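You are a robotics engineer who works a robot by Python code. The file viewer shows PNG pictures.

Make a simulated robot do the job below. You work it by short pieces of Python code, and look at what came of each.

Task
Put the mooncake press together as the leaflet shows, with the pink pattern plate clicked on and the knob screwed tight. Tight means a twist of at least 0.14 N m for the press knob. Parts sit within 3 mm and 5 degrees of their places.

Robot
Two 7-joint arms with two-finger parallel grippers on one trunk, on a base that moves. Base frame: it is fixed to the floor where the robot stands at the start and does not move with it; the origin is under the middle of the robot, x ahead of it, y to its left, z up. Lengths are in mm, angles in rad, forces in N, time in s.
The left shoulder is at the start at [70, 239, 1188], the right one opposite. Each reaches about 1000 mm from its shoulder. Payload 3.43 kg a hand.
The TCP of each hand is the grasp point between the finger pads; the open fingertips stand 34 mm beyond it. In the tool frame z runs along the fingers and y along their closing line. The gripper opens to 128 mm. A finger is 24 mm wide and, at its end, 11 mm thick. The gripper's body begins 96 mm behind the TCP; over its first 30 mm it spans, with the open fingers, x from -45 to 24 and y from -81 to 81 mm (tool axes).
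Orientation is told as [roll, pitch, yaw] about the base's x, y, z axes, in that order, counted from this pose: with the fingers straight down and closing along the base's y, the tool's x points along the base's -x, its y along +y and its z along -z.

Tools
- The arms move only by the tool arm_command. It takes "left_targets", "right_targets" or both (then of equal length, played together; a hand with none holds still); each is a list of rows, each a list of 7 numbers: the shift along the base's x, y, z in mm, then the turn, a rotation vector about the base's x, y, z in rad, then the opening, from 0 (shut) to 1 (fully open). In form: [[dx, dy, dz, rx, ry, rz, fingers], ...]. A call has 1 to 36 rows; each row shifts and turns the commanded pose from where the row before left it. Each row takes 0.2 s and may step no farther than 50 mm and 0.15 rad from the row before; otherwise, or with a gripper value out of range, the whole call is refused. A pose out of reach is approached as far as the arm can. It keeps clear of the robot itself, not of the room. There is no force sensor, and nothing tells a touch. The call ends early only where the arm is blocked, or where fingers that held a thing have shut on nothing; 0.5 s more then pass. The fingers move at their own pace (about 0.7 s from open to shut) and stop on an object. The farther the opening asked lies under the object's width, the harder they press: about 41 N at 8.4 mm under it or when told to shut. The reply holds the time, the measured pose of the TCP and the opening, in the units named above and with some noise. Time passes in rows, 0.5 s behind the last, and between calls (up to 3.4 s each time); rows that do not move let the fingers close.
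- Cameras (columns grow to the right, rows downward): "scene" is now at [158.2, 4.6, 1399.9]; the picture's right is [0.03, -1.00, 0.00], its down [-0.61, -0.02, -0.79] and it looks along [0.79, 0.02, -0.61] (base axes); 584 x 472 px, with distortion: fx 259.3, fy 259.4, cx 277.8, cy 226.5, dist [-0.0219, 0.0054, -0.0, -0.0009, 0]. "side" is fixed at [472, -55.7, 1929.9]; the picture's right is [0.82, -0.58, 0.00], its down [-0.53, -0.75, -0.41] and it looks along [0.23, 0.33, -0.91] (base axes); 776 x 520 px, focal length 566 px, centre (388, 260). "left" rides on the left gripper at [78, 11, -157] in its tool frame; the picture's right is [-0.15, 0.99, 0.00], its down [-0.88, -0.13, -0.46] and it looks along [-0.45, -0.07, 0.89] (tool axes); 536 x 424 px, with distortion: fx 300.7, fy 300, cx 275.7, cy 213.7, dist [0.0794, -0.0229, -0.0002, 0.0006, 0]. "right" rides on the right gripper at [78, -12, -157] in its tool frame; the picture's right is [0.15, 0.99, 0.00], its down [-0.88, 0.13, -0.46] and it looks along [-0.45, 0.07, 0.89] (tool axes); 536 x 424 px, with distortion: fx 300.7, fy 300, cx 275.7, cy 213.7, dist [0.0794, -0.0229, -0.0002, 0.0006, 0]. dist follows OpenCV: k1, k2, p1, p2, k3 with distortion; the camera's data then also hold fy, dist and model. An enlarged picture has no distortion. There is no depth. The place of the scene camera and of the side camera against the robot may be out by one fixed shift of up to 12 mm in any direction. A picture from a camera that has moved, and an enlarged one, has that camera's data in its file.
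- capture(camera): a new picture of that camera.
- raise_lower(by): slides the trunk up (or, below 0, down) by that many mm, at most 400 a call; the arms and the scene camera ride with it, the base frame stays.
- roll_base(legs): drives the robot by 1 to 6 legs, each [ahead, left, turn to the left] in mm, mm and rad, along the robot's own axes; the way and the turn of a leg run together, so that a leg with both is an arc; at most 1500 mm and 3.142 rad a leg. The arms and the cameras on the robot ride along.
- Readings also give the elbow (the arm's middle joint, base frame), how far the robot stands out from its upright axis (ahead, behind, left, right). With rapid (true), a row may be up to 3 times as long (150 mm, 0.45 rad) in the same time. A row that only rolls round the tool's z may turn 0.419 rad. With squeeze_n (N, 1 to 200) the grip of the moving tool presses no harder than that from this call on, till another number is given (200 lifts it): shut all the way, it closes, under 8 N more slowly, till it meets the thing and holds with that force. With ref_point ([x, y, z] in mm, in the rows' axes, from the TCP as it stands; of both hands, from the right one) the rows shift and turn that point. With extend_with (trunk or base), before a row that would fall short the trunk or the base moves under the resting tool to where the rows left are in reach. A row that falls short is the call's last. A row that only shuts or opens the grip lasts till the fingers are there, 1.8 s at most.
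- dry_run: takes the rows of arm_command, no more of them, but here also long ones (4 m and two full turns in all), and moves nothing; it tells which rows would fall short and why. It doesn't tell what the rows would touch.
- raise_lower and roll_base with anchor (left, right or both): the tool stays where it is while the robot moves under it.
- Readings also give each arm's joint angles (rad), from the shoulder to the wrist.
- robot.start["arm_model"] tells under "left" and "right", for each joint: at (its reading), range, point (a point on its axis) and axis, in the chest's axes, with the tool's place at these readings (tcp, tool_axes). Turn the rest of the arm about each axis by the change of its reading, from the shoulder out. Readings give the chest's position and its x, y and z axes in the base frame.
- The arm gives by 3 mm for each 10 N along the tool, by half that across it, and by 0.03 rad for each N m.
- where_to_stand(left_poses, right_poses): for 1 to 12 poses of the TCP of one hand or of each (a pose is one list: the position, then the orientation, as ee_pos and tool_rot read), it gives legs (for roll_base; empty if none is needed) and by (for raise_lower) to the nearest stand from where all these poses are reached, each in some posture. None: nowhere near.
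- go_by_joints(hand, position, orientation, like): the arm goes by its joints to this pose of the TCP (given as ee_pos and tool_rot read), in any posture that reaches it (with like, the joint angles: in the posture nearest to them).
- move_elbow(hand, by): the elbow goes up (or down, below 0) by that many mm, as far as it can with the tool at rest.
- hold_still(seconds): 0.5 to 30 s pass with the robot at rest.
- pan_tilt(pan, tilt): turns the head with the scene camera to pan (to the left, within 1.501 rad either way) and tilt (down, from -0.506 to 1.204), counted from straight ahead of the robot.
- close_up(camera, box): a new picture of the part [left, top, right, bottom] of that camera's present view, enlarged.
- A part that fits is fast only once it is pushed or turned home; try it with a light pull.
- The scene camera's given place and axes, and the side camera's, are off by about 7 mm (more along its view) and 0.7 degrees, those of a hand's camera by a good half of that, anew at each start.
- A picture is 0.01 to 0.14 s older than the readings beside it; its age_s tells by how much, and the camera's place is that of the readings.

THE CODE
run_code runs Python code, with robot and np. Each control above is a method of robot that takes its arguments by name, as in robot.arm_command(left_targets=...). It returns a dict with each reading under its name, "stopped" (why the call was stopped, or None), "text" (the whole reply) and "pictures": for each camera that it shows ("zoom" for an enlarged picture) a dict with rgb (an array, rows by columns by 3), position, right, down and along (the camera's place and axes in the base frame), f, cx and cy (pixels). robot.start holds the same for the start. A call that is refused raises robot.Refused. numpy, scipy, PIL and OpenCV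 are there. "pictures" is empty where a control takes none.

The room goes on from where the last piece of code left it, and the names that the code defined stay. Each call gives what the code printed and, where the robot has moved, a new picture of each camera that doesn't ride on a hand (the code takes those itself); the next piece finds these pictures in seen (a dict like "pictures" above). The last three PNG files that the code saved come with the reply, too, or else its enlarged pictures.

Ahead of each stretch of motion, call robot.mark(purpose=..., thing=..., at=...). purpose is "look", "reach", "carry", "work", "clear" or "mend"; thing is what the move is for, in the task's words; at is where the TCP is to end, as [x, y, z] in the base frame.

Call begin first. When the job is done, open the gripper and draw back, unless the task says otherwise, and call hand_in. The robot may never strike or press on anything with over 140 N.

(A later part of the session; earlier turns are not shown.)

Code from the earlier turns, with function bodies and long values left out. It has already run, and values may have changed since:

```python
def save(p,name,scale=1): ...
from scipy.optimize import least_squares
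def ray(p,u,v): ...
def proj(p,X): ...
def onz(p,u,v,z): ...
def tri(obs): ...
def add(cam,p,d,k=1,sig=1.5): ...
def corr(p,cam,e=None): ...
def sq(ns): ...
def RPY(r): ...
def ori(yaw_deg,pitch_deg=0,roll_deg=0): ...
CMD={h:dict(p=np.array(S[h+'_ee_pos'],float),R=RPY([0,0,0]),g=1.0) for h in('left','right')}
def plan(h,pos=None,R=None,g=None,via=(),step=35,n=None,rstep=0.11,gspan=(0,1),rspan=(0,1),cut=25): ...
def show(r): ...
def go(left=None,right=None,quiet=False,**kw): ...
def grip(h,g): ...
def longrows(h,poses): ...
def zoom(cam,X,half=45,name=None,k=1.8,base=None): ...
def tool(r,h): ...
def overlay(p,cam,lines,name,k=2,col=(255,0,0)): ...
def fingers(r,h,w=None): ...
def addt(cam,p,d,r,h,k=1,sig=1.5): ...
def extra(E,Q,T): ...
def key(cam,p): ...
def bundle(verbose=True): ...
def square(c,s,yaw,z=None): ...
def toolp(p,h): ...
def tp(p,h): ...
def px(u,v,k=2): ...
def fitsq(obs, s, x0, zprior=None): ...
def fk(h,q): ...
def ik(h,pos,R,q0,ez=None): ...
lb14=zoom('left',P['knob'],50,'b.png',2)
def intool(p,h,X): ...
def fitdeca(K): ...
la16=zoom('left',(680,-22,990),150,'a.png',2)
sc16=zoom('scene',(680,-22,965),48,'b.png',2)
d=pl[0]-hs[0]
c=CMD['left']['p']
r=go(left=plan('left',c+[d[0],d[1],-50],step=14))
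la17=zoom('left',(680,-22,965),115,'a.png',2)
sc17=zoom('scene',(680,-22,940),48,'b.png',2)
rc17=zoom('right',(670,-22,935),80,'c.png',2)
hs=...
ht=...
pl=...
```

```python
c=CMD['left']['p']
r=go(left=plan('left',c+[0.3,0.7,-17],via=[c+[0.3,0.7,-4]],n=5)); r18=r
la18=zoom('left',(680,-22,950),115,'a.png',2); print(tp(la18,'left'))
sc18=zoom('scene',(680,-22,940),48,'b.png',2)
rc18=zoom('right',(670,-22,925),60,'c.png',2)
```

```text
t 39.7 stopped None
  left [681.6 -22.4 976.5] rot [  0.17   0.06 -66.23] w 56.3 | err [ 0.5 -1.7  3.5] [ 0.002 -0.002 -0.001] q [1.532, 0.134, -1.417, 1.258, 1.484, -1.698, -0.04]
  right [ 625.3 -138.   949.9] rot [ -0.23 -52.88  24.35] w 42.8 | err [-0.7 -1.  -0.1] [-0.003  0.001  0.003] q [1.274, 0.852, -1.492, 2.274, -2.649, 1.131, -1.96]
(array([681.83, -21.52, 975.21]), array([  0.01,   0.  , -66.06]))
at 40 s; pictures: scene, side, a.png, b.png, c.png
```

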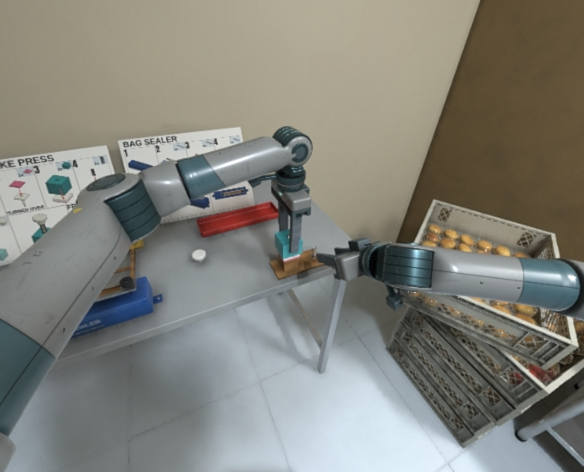

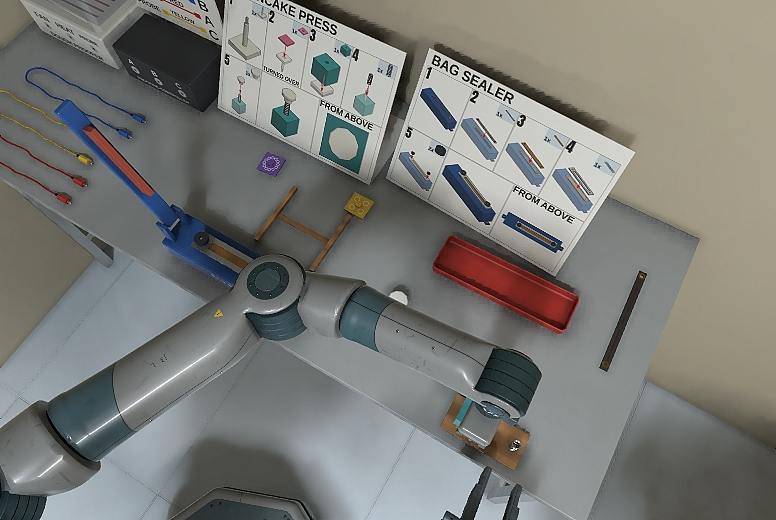

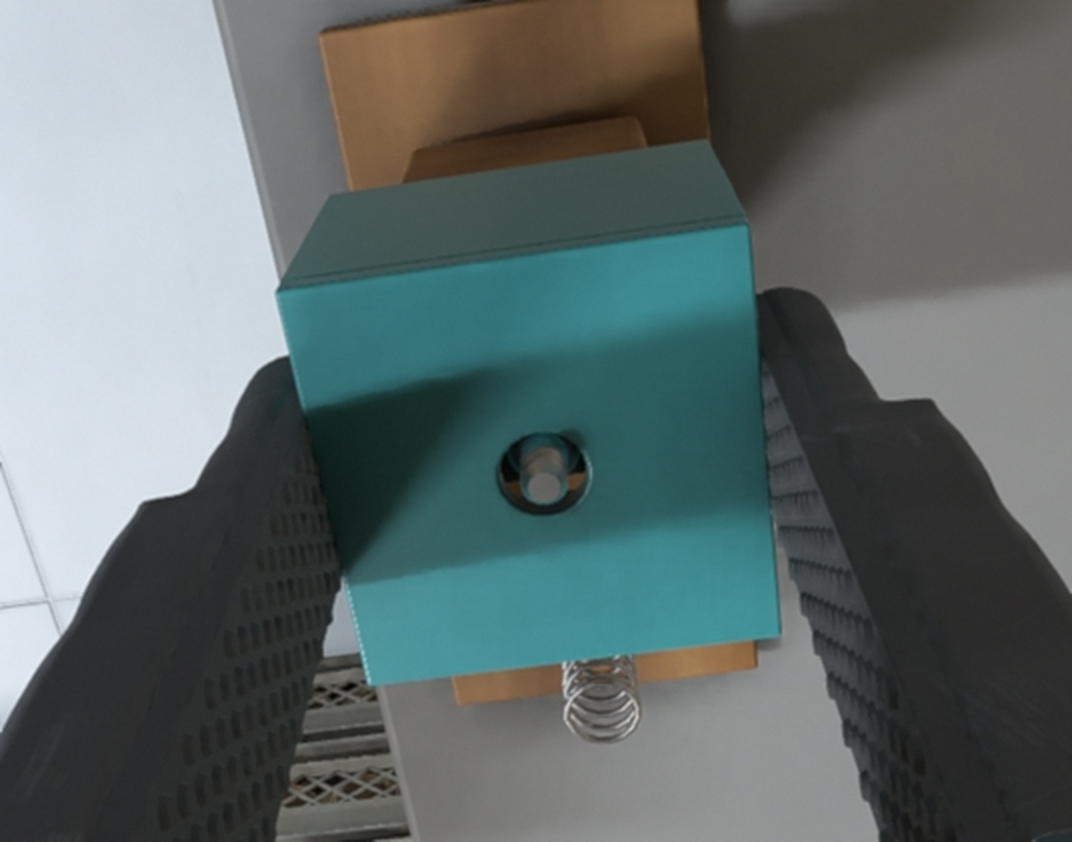

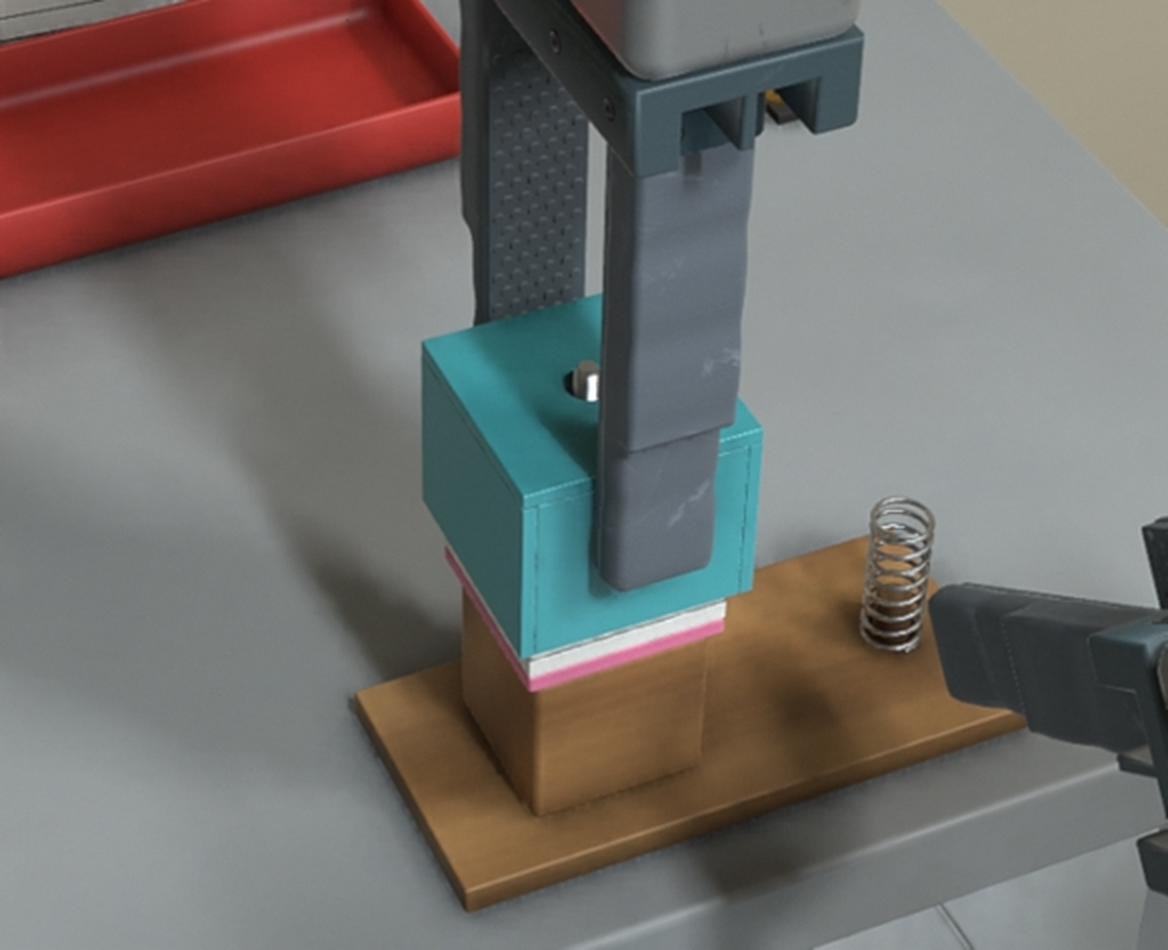

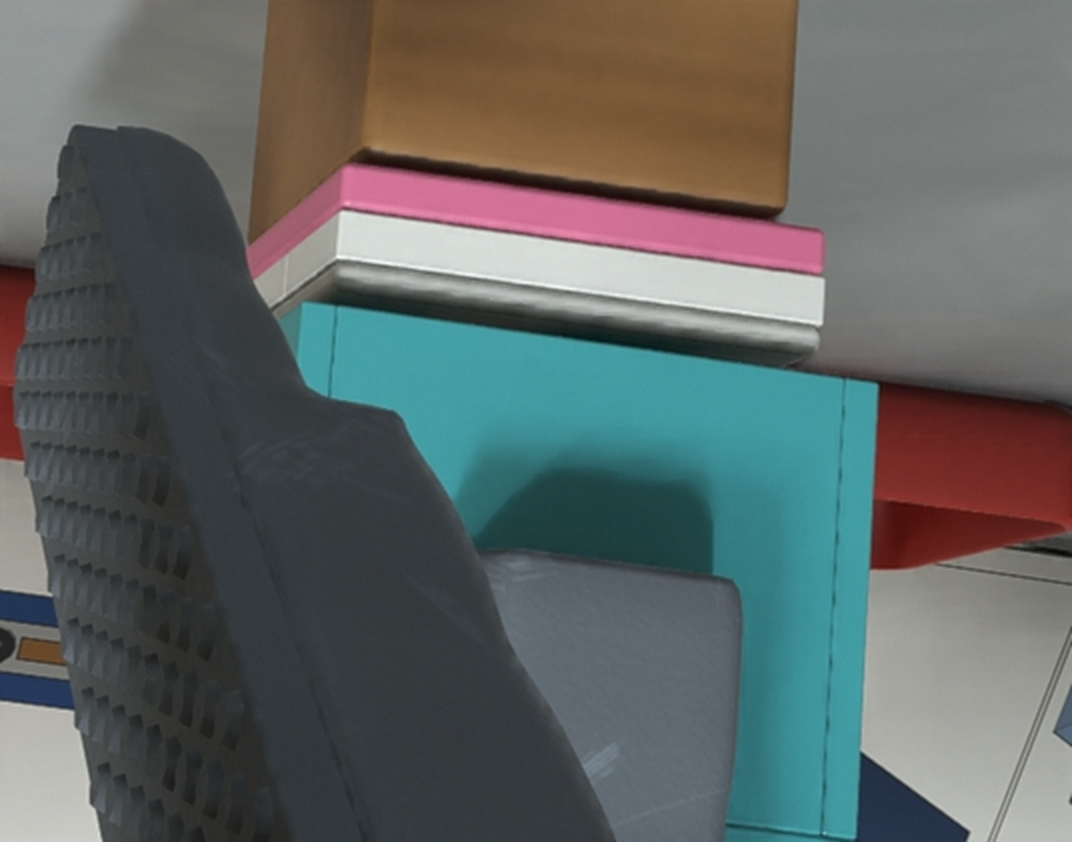

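```python
c=CMD['left']['p']
r=go(left=plan('left',c+[-0.2,-0.1,-14],n=5)); 
if r['left_ee_pos'][2]-CMD['left']['p'][2]<5:
    r=go(left=plan('left',CMD['left']['p']+[0,0,-33],n=6))
la19=zoom('left',(680,-22,925),115,'a.png',2); print(tp(la19,'left'))
sc19=zoom('scene',(680,-22,920),48,'b.png',2)
rc19=zoom('right',(670,-22,900),80,'c.png',2)
```

```text
t 41.0 stopped None
  left [681.  -21.5 961.8] rot [  0.17   0.06 -66.12] w 56.3 | err [ 0.1 -0.7  2.8] [ 0.002 -0.002  0.001] q [1.513, 0.136, -1.424, 1.264, 1.47, -1.682, -0.04]
  right [ 625.3 -138.   949.9] rot [ -0.23 -52.88  24.35] w 42.8 | err [-0.7 -1.  -0.1] [-0.003  0.001  0.003] q [1.274, 0.852, -1.492, 2.274, -2.649, 1.131, -1.96]
t 42.6 stopped None
  left [678.5 -22.7 929.2] rot [  0.06   0.06 -66.12] w 56.3 | err [-2.4 -1.9  3.2] [ 0.001 -0.001  0.001] q [1.468, 0.138, -1.44, 1.265, 1.433, -1.648, -0.04]
  right [ 625.3 -138.   950. ] rot [ -0.23 -52.88  24.35] w 42.8 | err [-0.7 -1.   0. ] [-0.003  0.001  0.003] q [1.274, 0.852, -1.492, 2.274, -2.649, 1.131, -1.96]
(array([678.97, -22.4 , 928.47]), array([ -0.16,  -0.02, -66.16]))
at 43 s; pictures: scene, side, a.png, b.png, c.png
```

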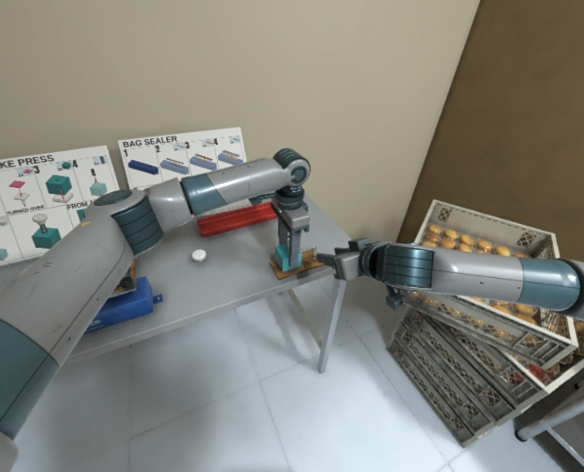

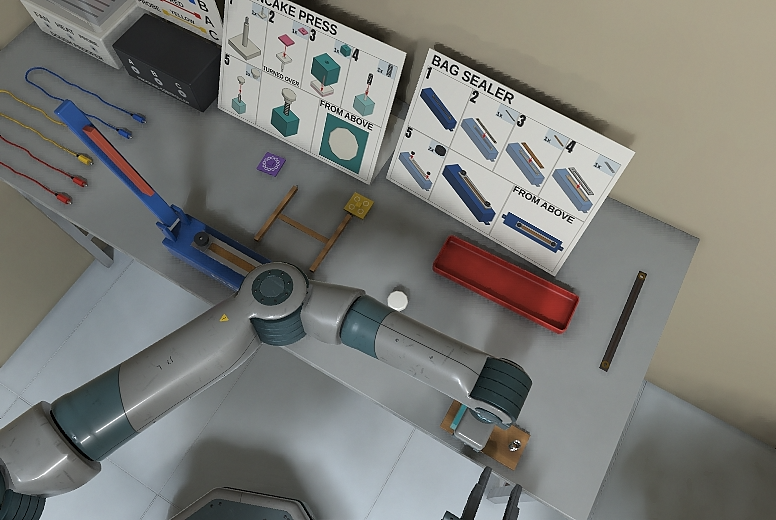

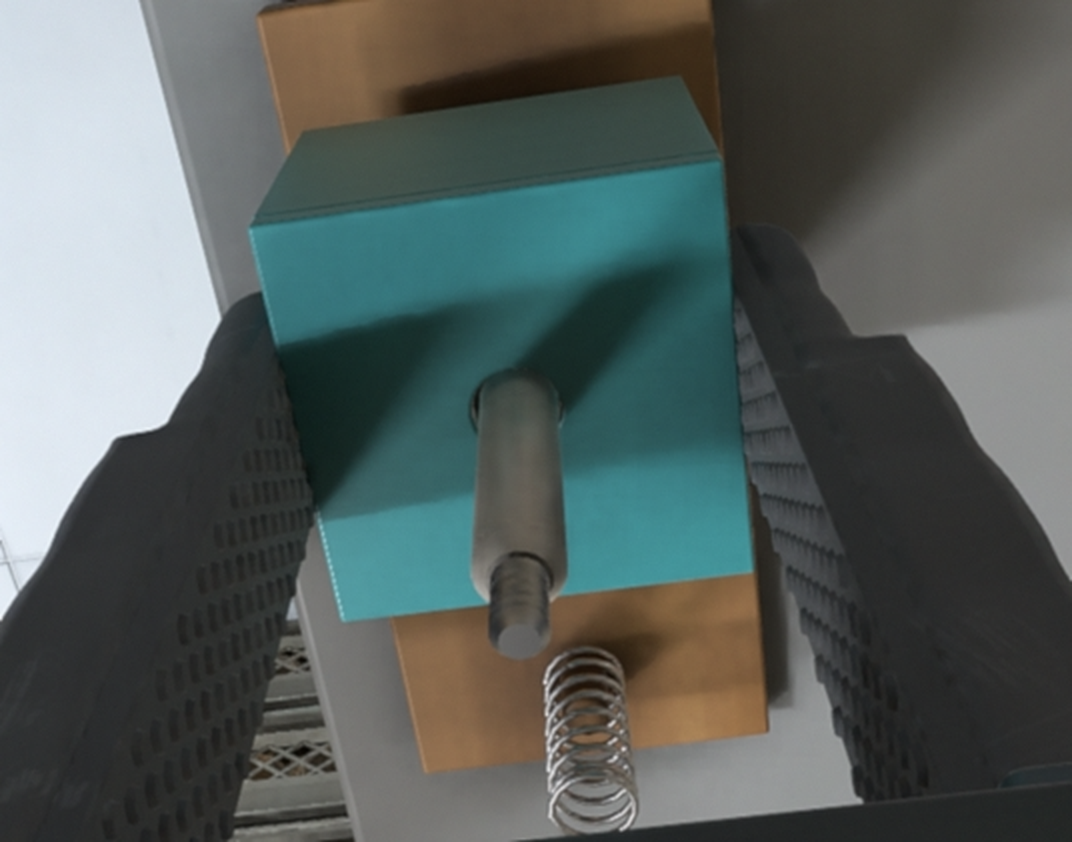

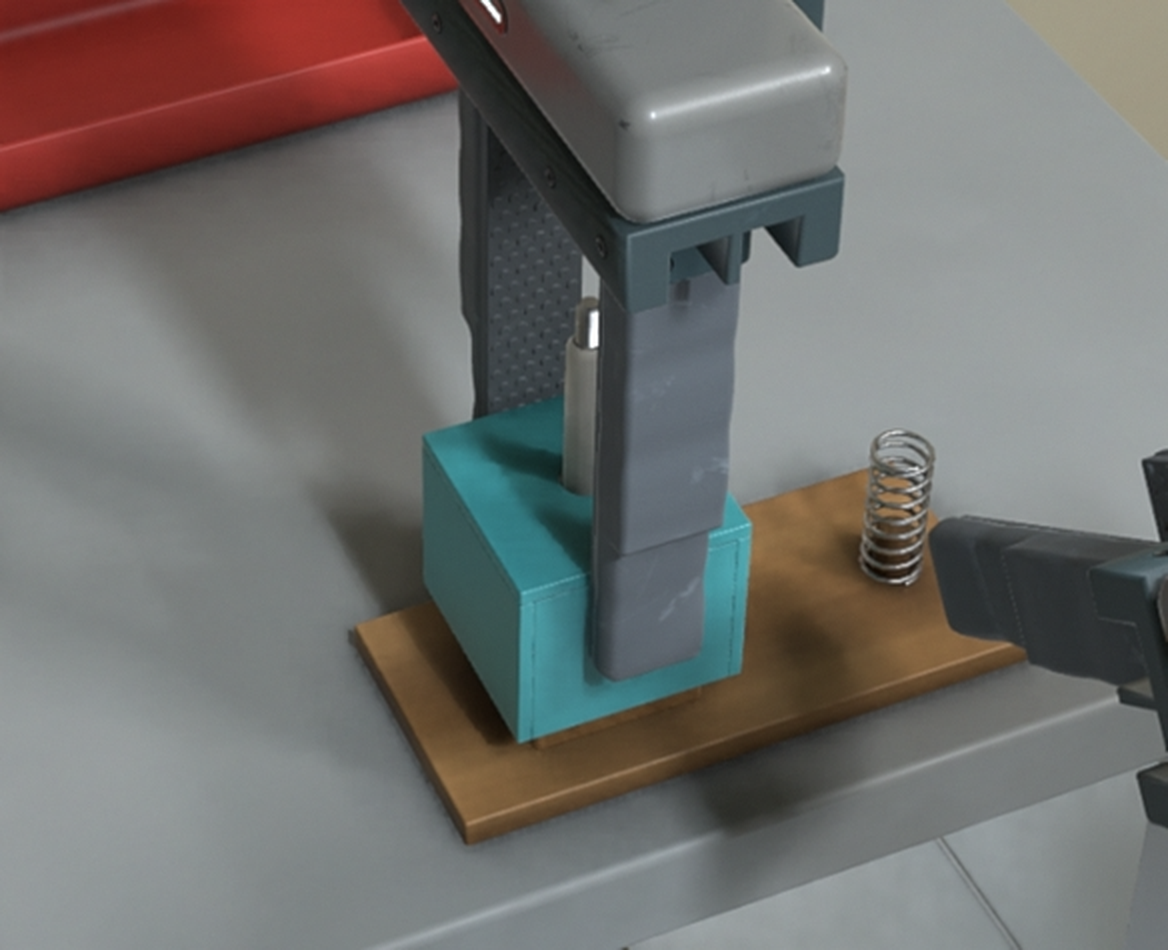

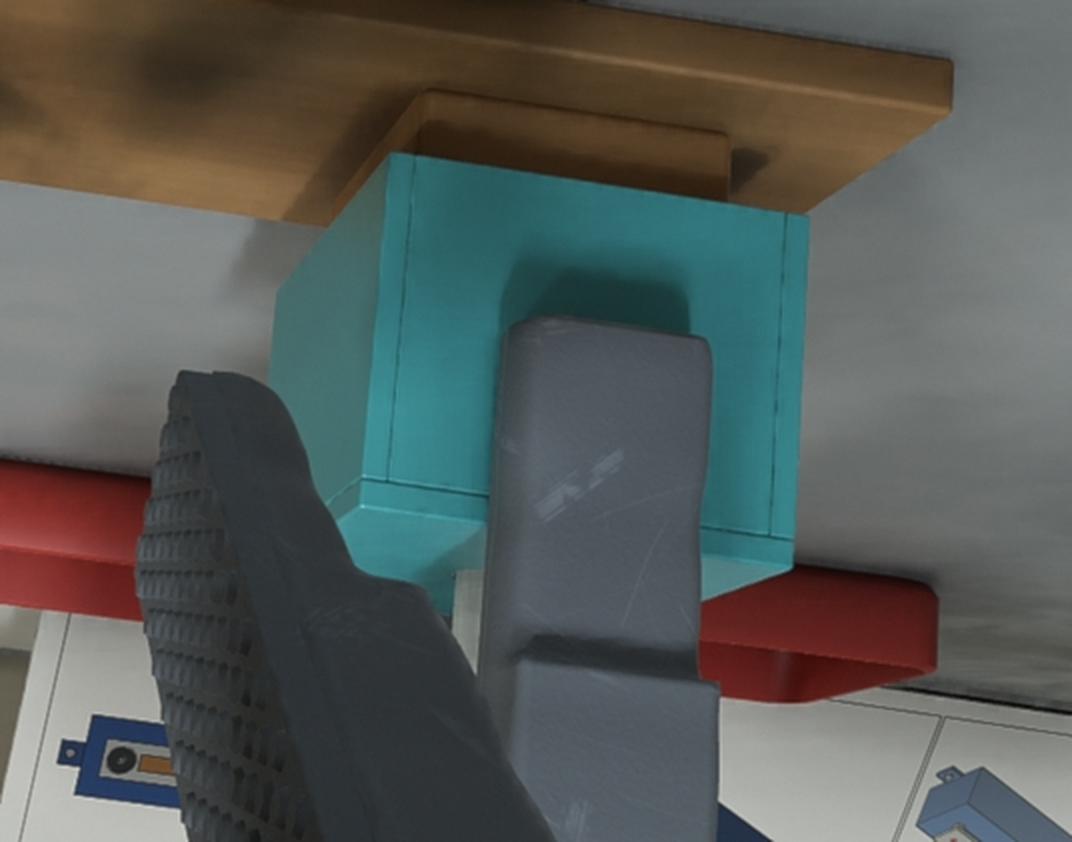

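```python
robot.mark(purpose='clear',thing='press housing',at=[681,-21,1030])
r=go(left=grip('left',0.6),quiet=True)
c=CMD['left']['p']
Lr=plan('left',(708,241.5,940),ori(25.1),0.52,via=[(c[0],c[1],1045),(708,200,1000)],n=18,cut=35,rspan=(0.2,1),gspan=(0.4,0.5))
e24=np.array([np.cos(np.radians(24)),np.sin(np.radians(24)),0]); n24=np.array([-e24[1],e24[0],0])
spr=np.array([714.3,-100,886.]); tR=spr-16*e24+[0,0,12]
Rr=[[0]*6+[0.32]]*9+plan('right',tR-6*e24+[0,0,3],n=9)
print(robot.dry_run(left_targets=Lr,right_targets=Rr)['text'])
robot.mark(purpose='reach',thing='spring (right hand) and knob (left hand)',at=[float(v) for v in tR])
r=go(left=Lr,right=Rr); r20=r
la20=zoom('left',(707,241,872),80,'a.png',2); print(tp(la20,'left'))
sc20=zoom('scene',(695,-60,905),48,'b.png',2)
rc20=zoom('right',spr,90,'c.png',2); print(tp(rc20,'right'))
```

```text
every row is in reach
t 47.9 stopped None
  left [707.4 240.2 941. ] rot [-0.06  0.23 25.15] w 68.3 | err [-0.6 -1.3  1. ] [-0.003  0.003  0.001] q [1.443, 0.595, -1.363, 1.386, 1.443, -1.681, 1.211]
  right [ 693.9 -111.   901.6] rot [ -0.29 -52.88  24.24] w 42.8 | err [-0.3 -2.1  0.6] [-0.004  0.001  0.   ] q [1.22, 0.726, -1.511, 2.011, -2.695, 0.995, -2.011]
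(array([706.12, 241.95, 942.1 ]), array([-0.21,  0.41, 25.28]))
(array([ 693.27, -111.76,  901.24]), array([ -0.43, -52.92,  24.36]))
at 48 s; pictures: scene, side, a.png, b.png, c.png
```

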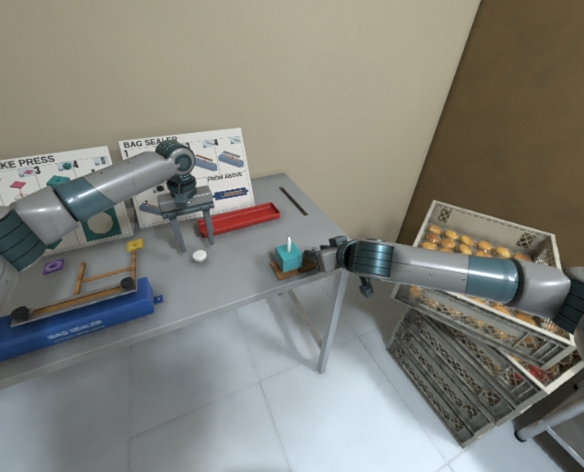

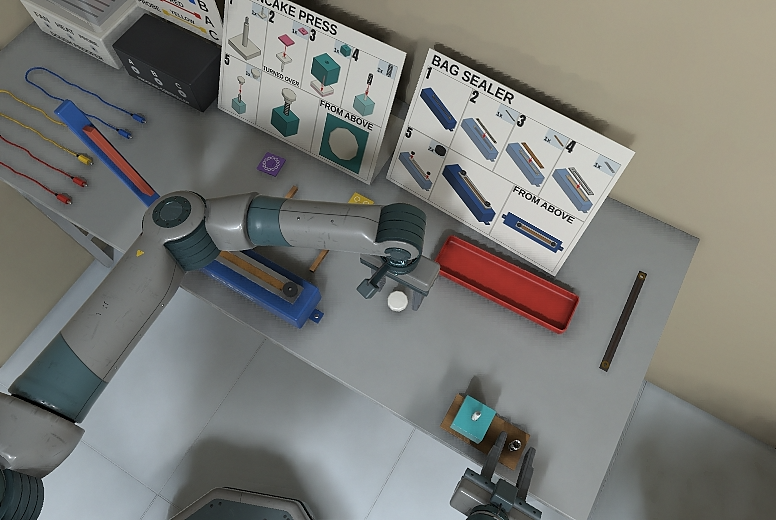

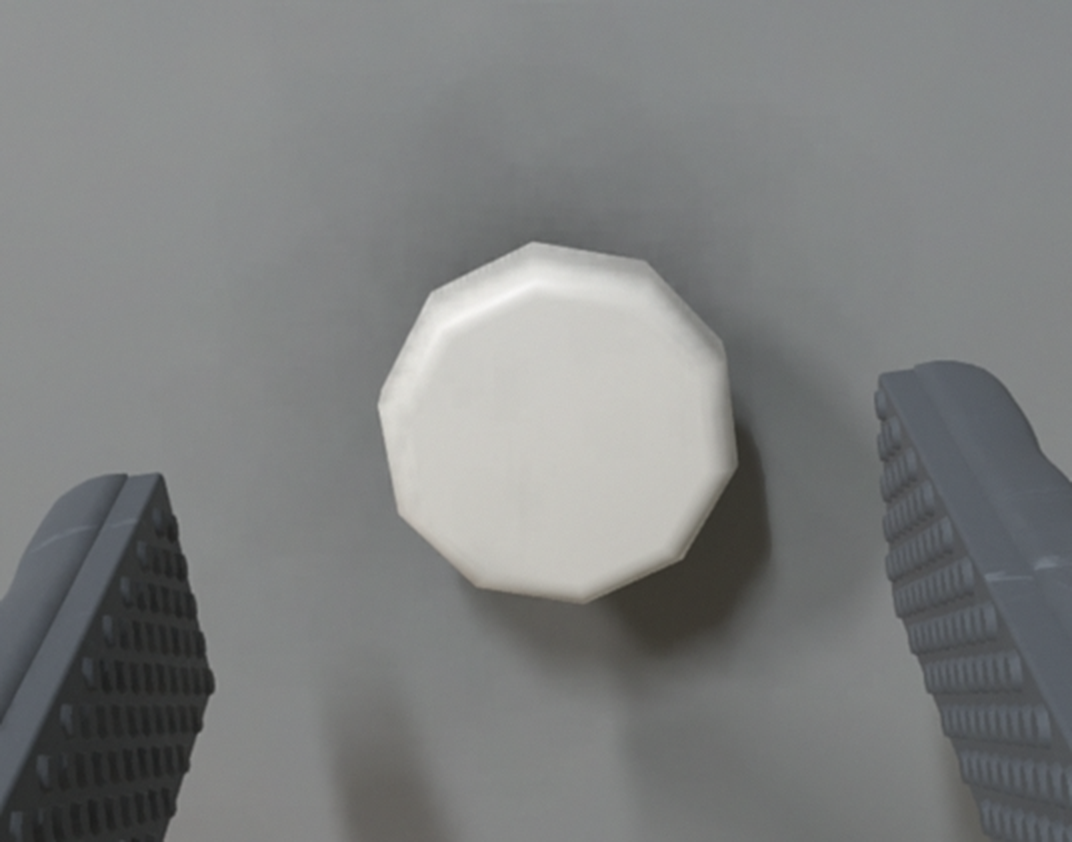

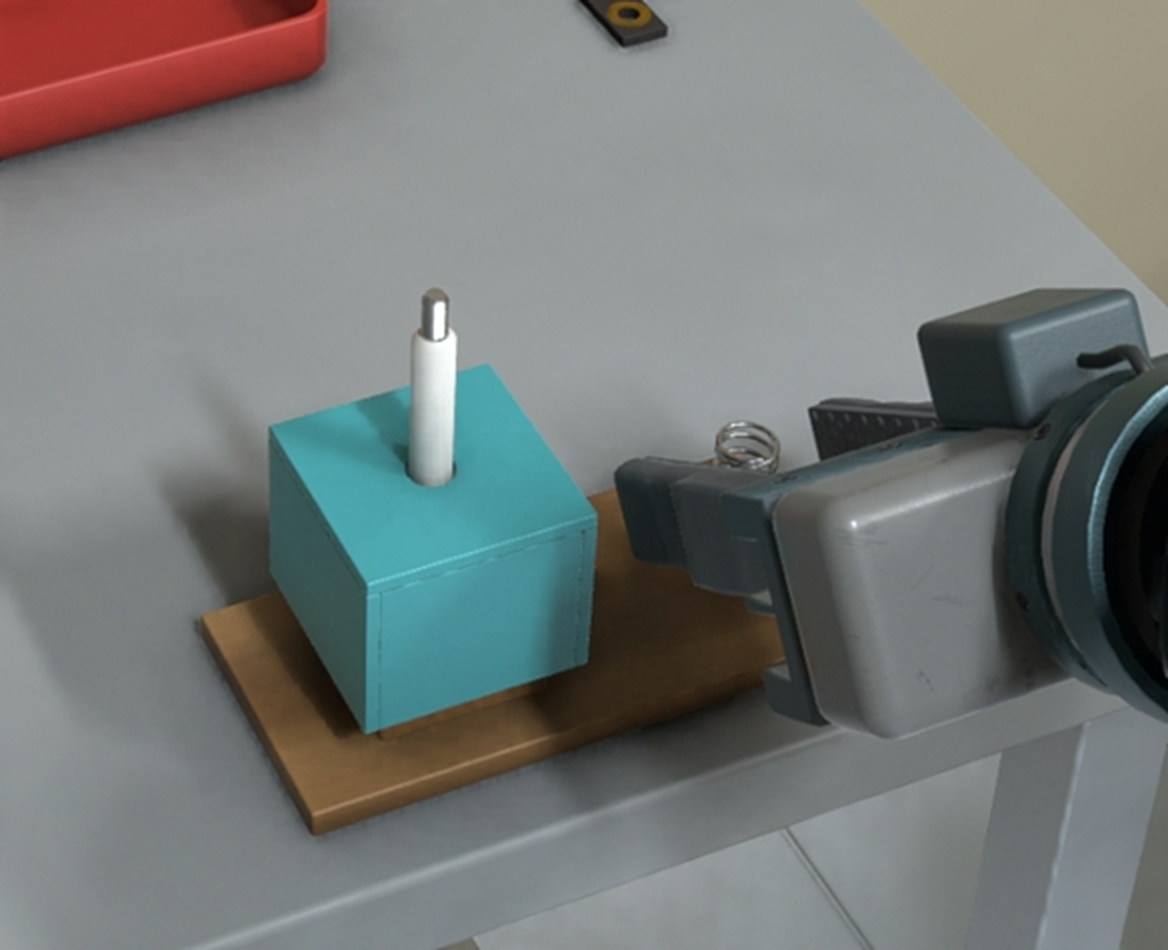

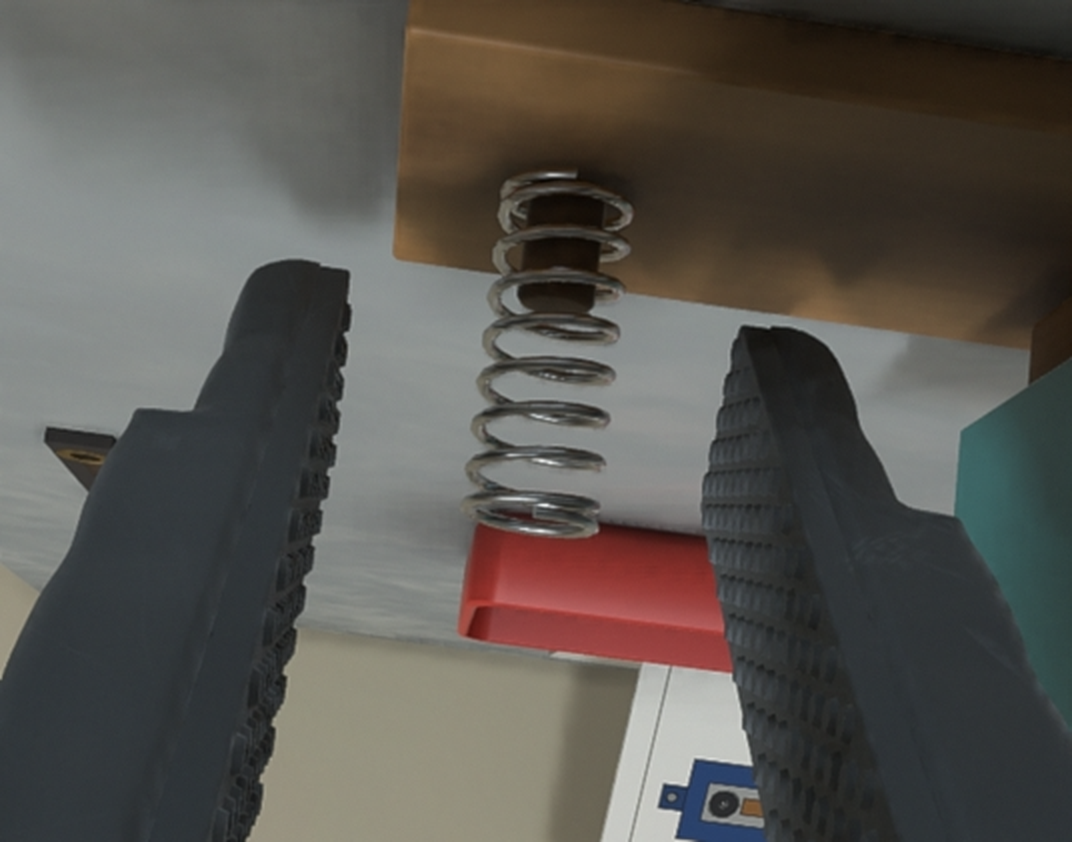

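```python
add('scene',sc20,{'uA':(269,426),'uB':(488,364),'uC':(598,515),'uD':(366,585),'utip':(435,295),'spr_top':(747,438)},2)
c=CMD['right']['p']
r=go(right=plan('right',c+6*e24+1.3*n24+[0,0,-3],n=2)+grip('right',0),squeeze_n=14)
rc21=zoom('right',spr,90,'c.png',2); print(tp(rc21,'right'))
sd21=zoom('side',(690,-50,915),64,'a.png',1.5)
```

```text
t 50.9 stopped None
  left [706.1 239.8 941.2] rot [-0.06  0.23 25.15] w 68.3 | err [-1.9 -1.7  1.2] [-0.003  0.003  0.001] q [1.442, 0.595, -1.363, 1.389, 1.443, -1.681, 1.215]
  right [ 700.  -107.7  899.1] rot [  0.23 -52.94  23.89] w 15.1 | err [ 0.8 -2.4  1.1] [0.002 0.002 0.001] q [1.218, 0.714, -1.51, 1.986, -2.693, 0.983, -2.012]
(array([ 699.89, -107.04,  898.  ]), array([  0.05, -52.79,  24.01]))
at 51 s; pictures: scene, side, c.png, a.png
```

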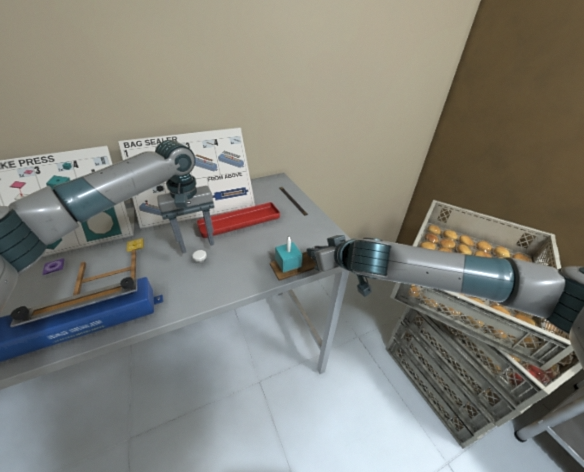

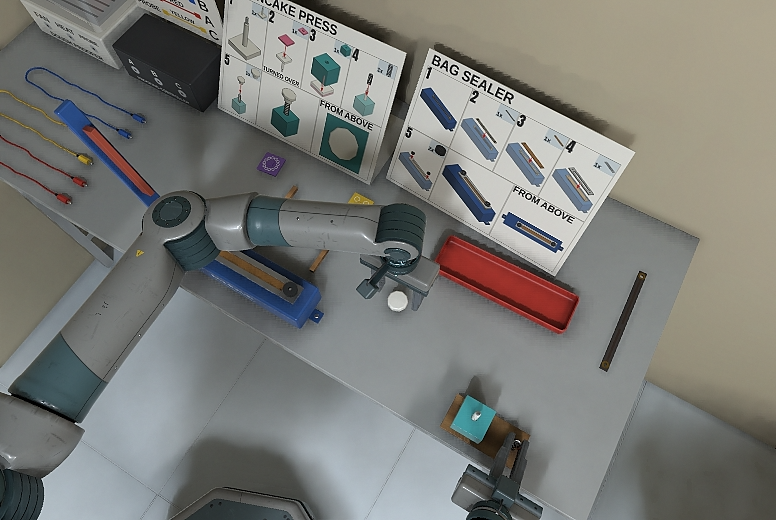

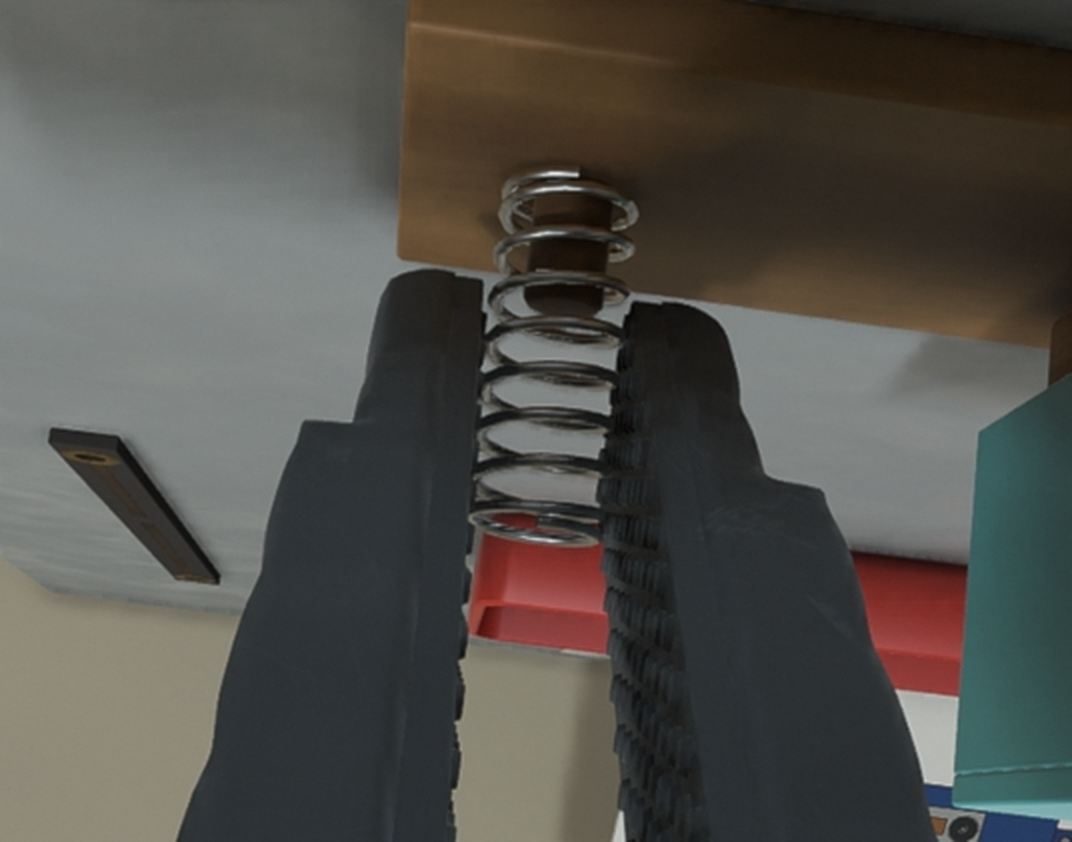

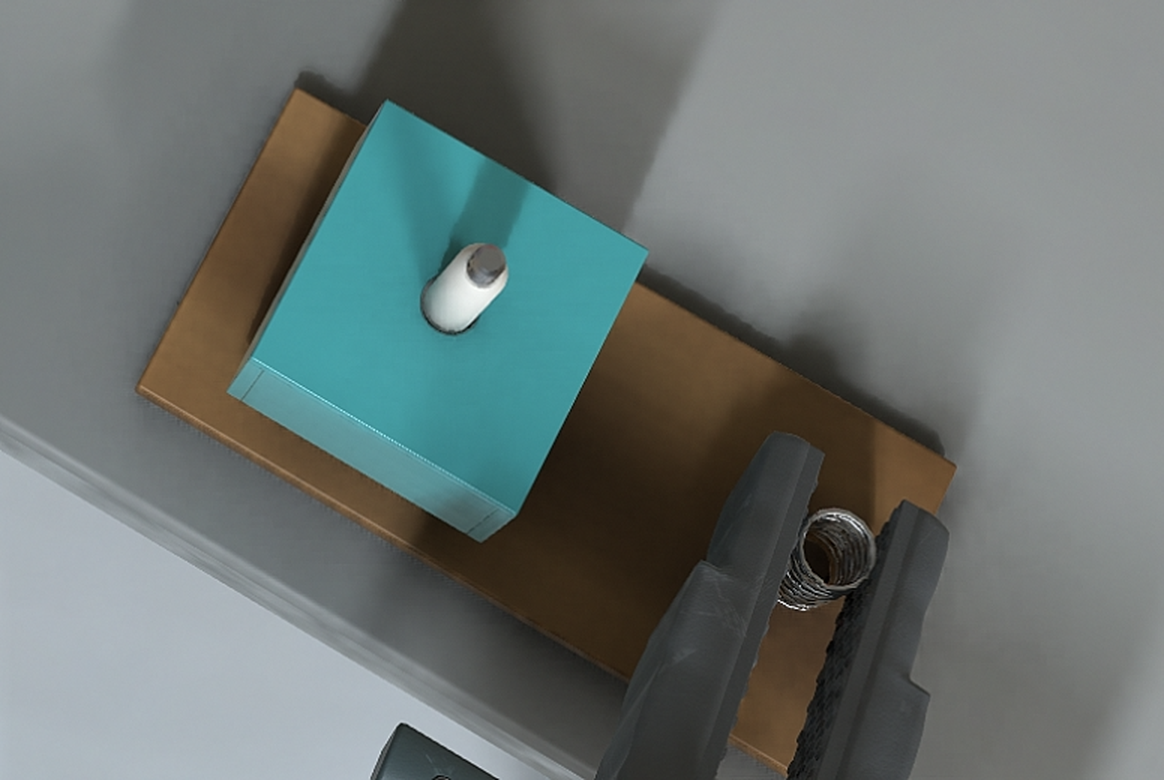

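```python
def fitknob(views,x0,fixR=None,fixh=None,zp=None):
    # x: cx,cy,ztop_edge,R,h,ang
    def res(x):
        o=[]
        a=np.radians(x[5]+36*np.arange(10))
        for cam,p,lo,up in views:
            q=corr(p,cam)
            for L,z in((lo,x[2]-x[4]),(up,x[2])):
                U=proj(q,np.stack([x[0]+x[3]*np.cos(a),x[1]+x[3]*np.sin(a),np.full(10,z)],1))
                for uv in L:
                    d=U-px(*uv); o+=list(d[np.argmin(np.linalg.norm(d,axis=1))])
        if fixR:o.append((x[3]-fixR)*100)
        if fixh:o.append((x[4]-fixh)*100)
        if zp:o.append((x[2]-zp)*10)
        return o
    f=least_squares(res,x0);return f.x,round(float(np.sqrt(np.mean(f.fun**2))),2)
v20=('left',la20,[(431,292),(533,241),(646,261),(722,341)],[(738,466),(683,559),(586,603),(479,587),(399,513)])
v14=('left',lb14,[(384,247),(517,201),(654,231),(745,324)],[(325,507),(419,597),(550,623),(676,582),(754,481)])
print(fitknob([v20,v14],[707,241,871,21,8,169]))
k20=fitknob([v20],[707,241,871,21,8,169],zp=872);print(k20,intool(la20,'left',k20[0][:3]))
print(fitknob([v14],[707,241,871,21,8,169],zp=872))
sk=zoom('scene',(707,241,880),40,'a.png',2); sdk=zoom('side',(707,241,880),50,'b.png',1.5)
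```

```text
(array([707.255, 243.907, 875.875,  20.651,   7.383, 169.525]), 0.74)
(array([708.425, 244.312, 872.   ,  20.956,   6.966, 169.545]), 0.33) [-3.594  1.395 70.085]
(array([707.262, 241.074, 872.   ,  21.067,   7.473, 169.522]), 0.87)
at 51 s; pictures: a.png, b.png
```

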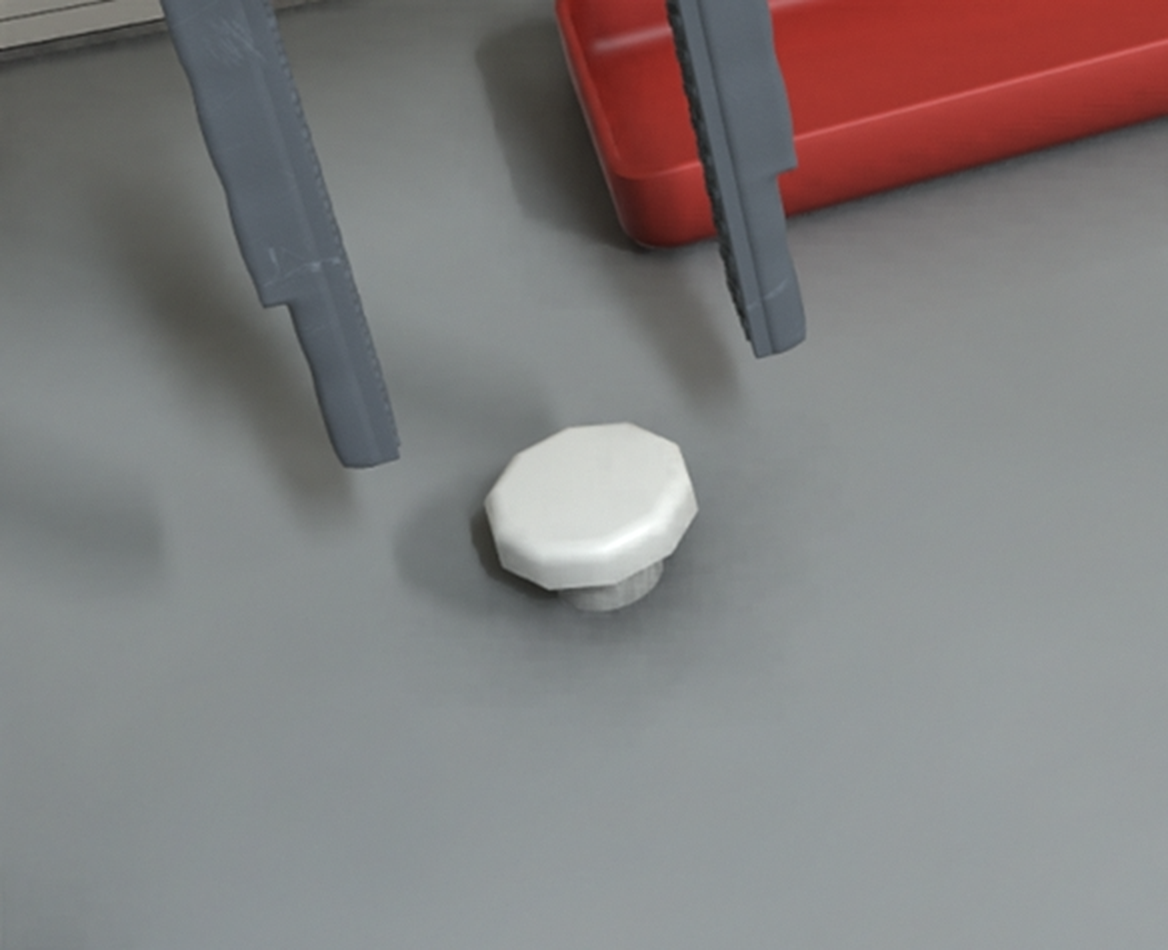

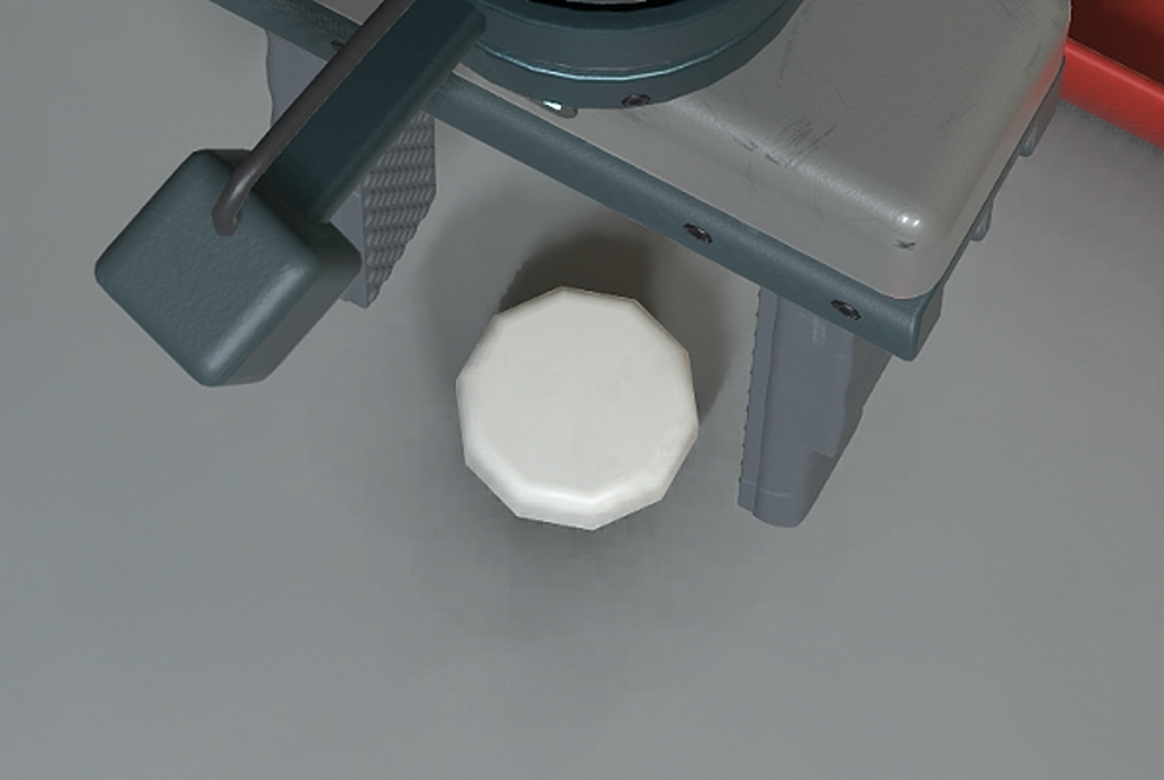

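```python
c=CMD['right']['p']; tg=c+[-35.8,77.3,121]
Rr=plan('right',tg,via=[c+[0,0,55],c+[-10,22,130],tg+[0,0,9]],n=12,cut=28)
cl=CMD['left']['p']
Lr=plan('left',(cl[0]+1.2,cl[1]+3.5,891),ori(25.4),via=[(cl[0]+1.2,cl[1]+3.5,920)],n=7)
robot.mark(purpose='carry',thing='spring onto the plunger stem',at=[float(tg[0]),float(tg[1]),960])
r=go(left=Lr,right=Rr); r22=r
rc22=zoom('right',(679,-22,985),80,'c.png',2); print(tp(rc22,'right'))
sd22=zoom('side',(679,-22,980),60,'a.png',1.5)
sc22=zoom('scene',(679,-22,975),48,'b.png',2)
la22=zoom('left',(707,243,870),85)
```

```text
t 53.7 stopped None
  left [709.4 244.5 891.1] rot [-0.06  0.23 25.15] w 68.3 | err [ 0.2 -0.5  0.1] [-0.003  0.003 -0.004] q [1.386, 0.595, -1.396, 1.368, 1.408, -1.604, 1.194]
  right [ 662.4  -30.9 1021. ] rot [  0.11 -52.94  23.89] w 15.1 | err [-1.  -2.9  2. ] [ 0.001  0.001 -0.   ] q [1.433, 0.565, -1.466, 2.128, -2.512, 1.281, -1.915]
(array([ 662.58,  -29.85, 1019.58]), array([  0.01, -52.85,  24.  ]))
at 54 s; pictures: scene, side, c.png, a.png, b.png
```

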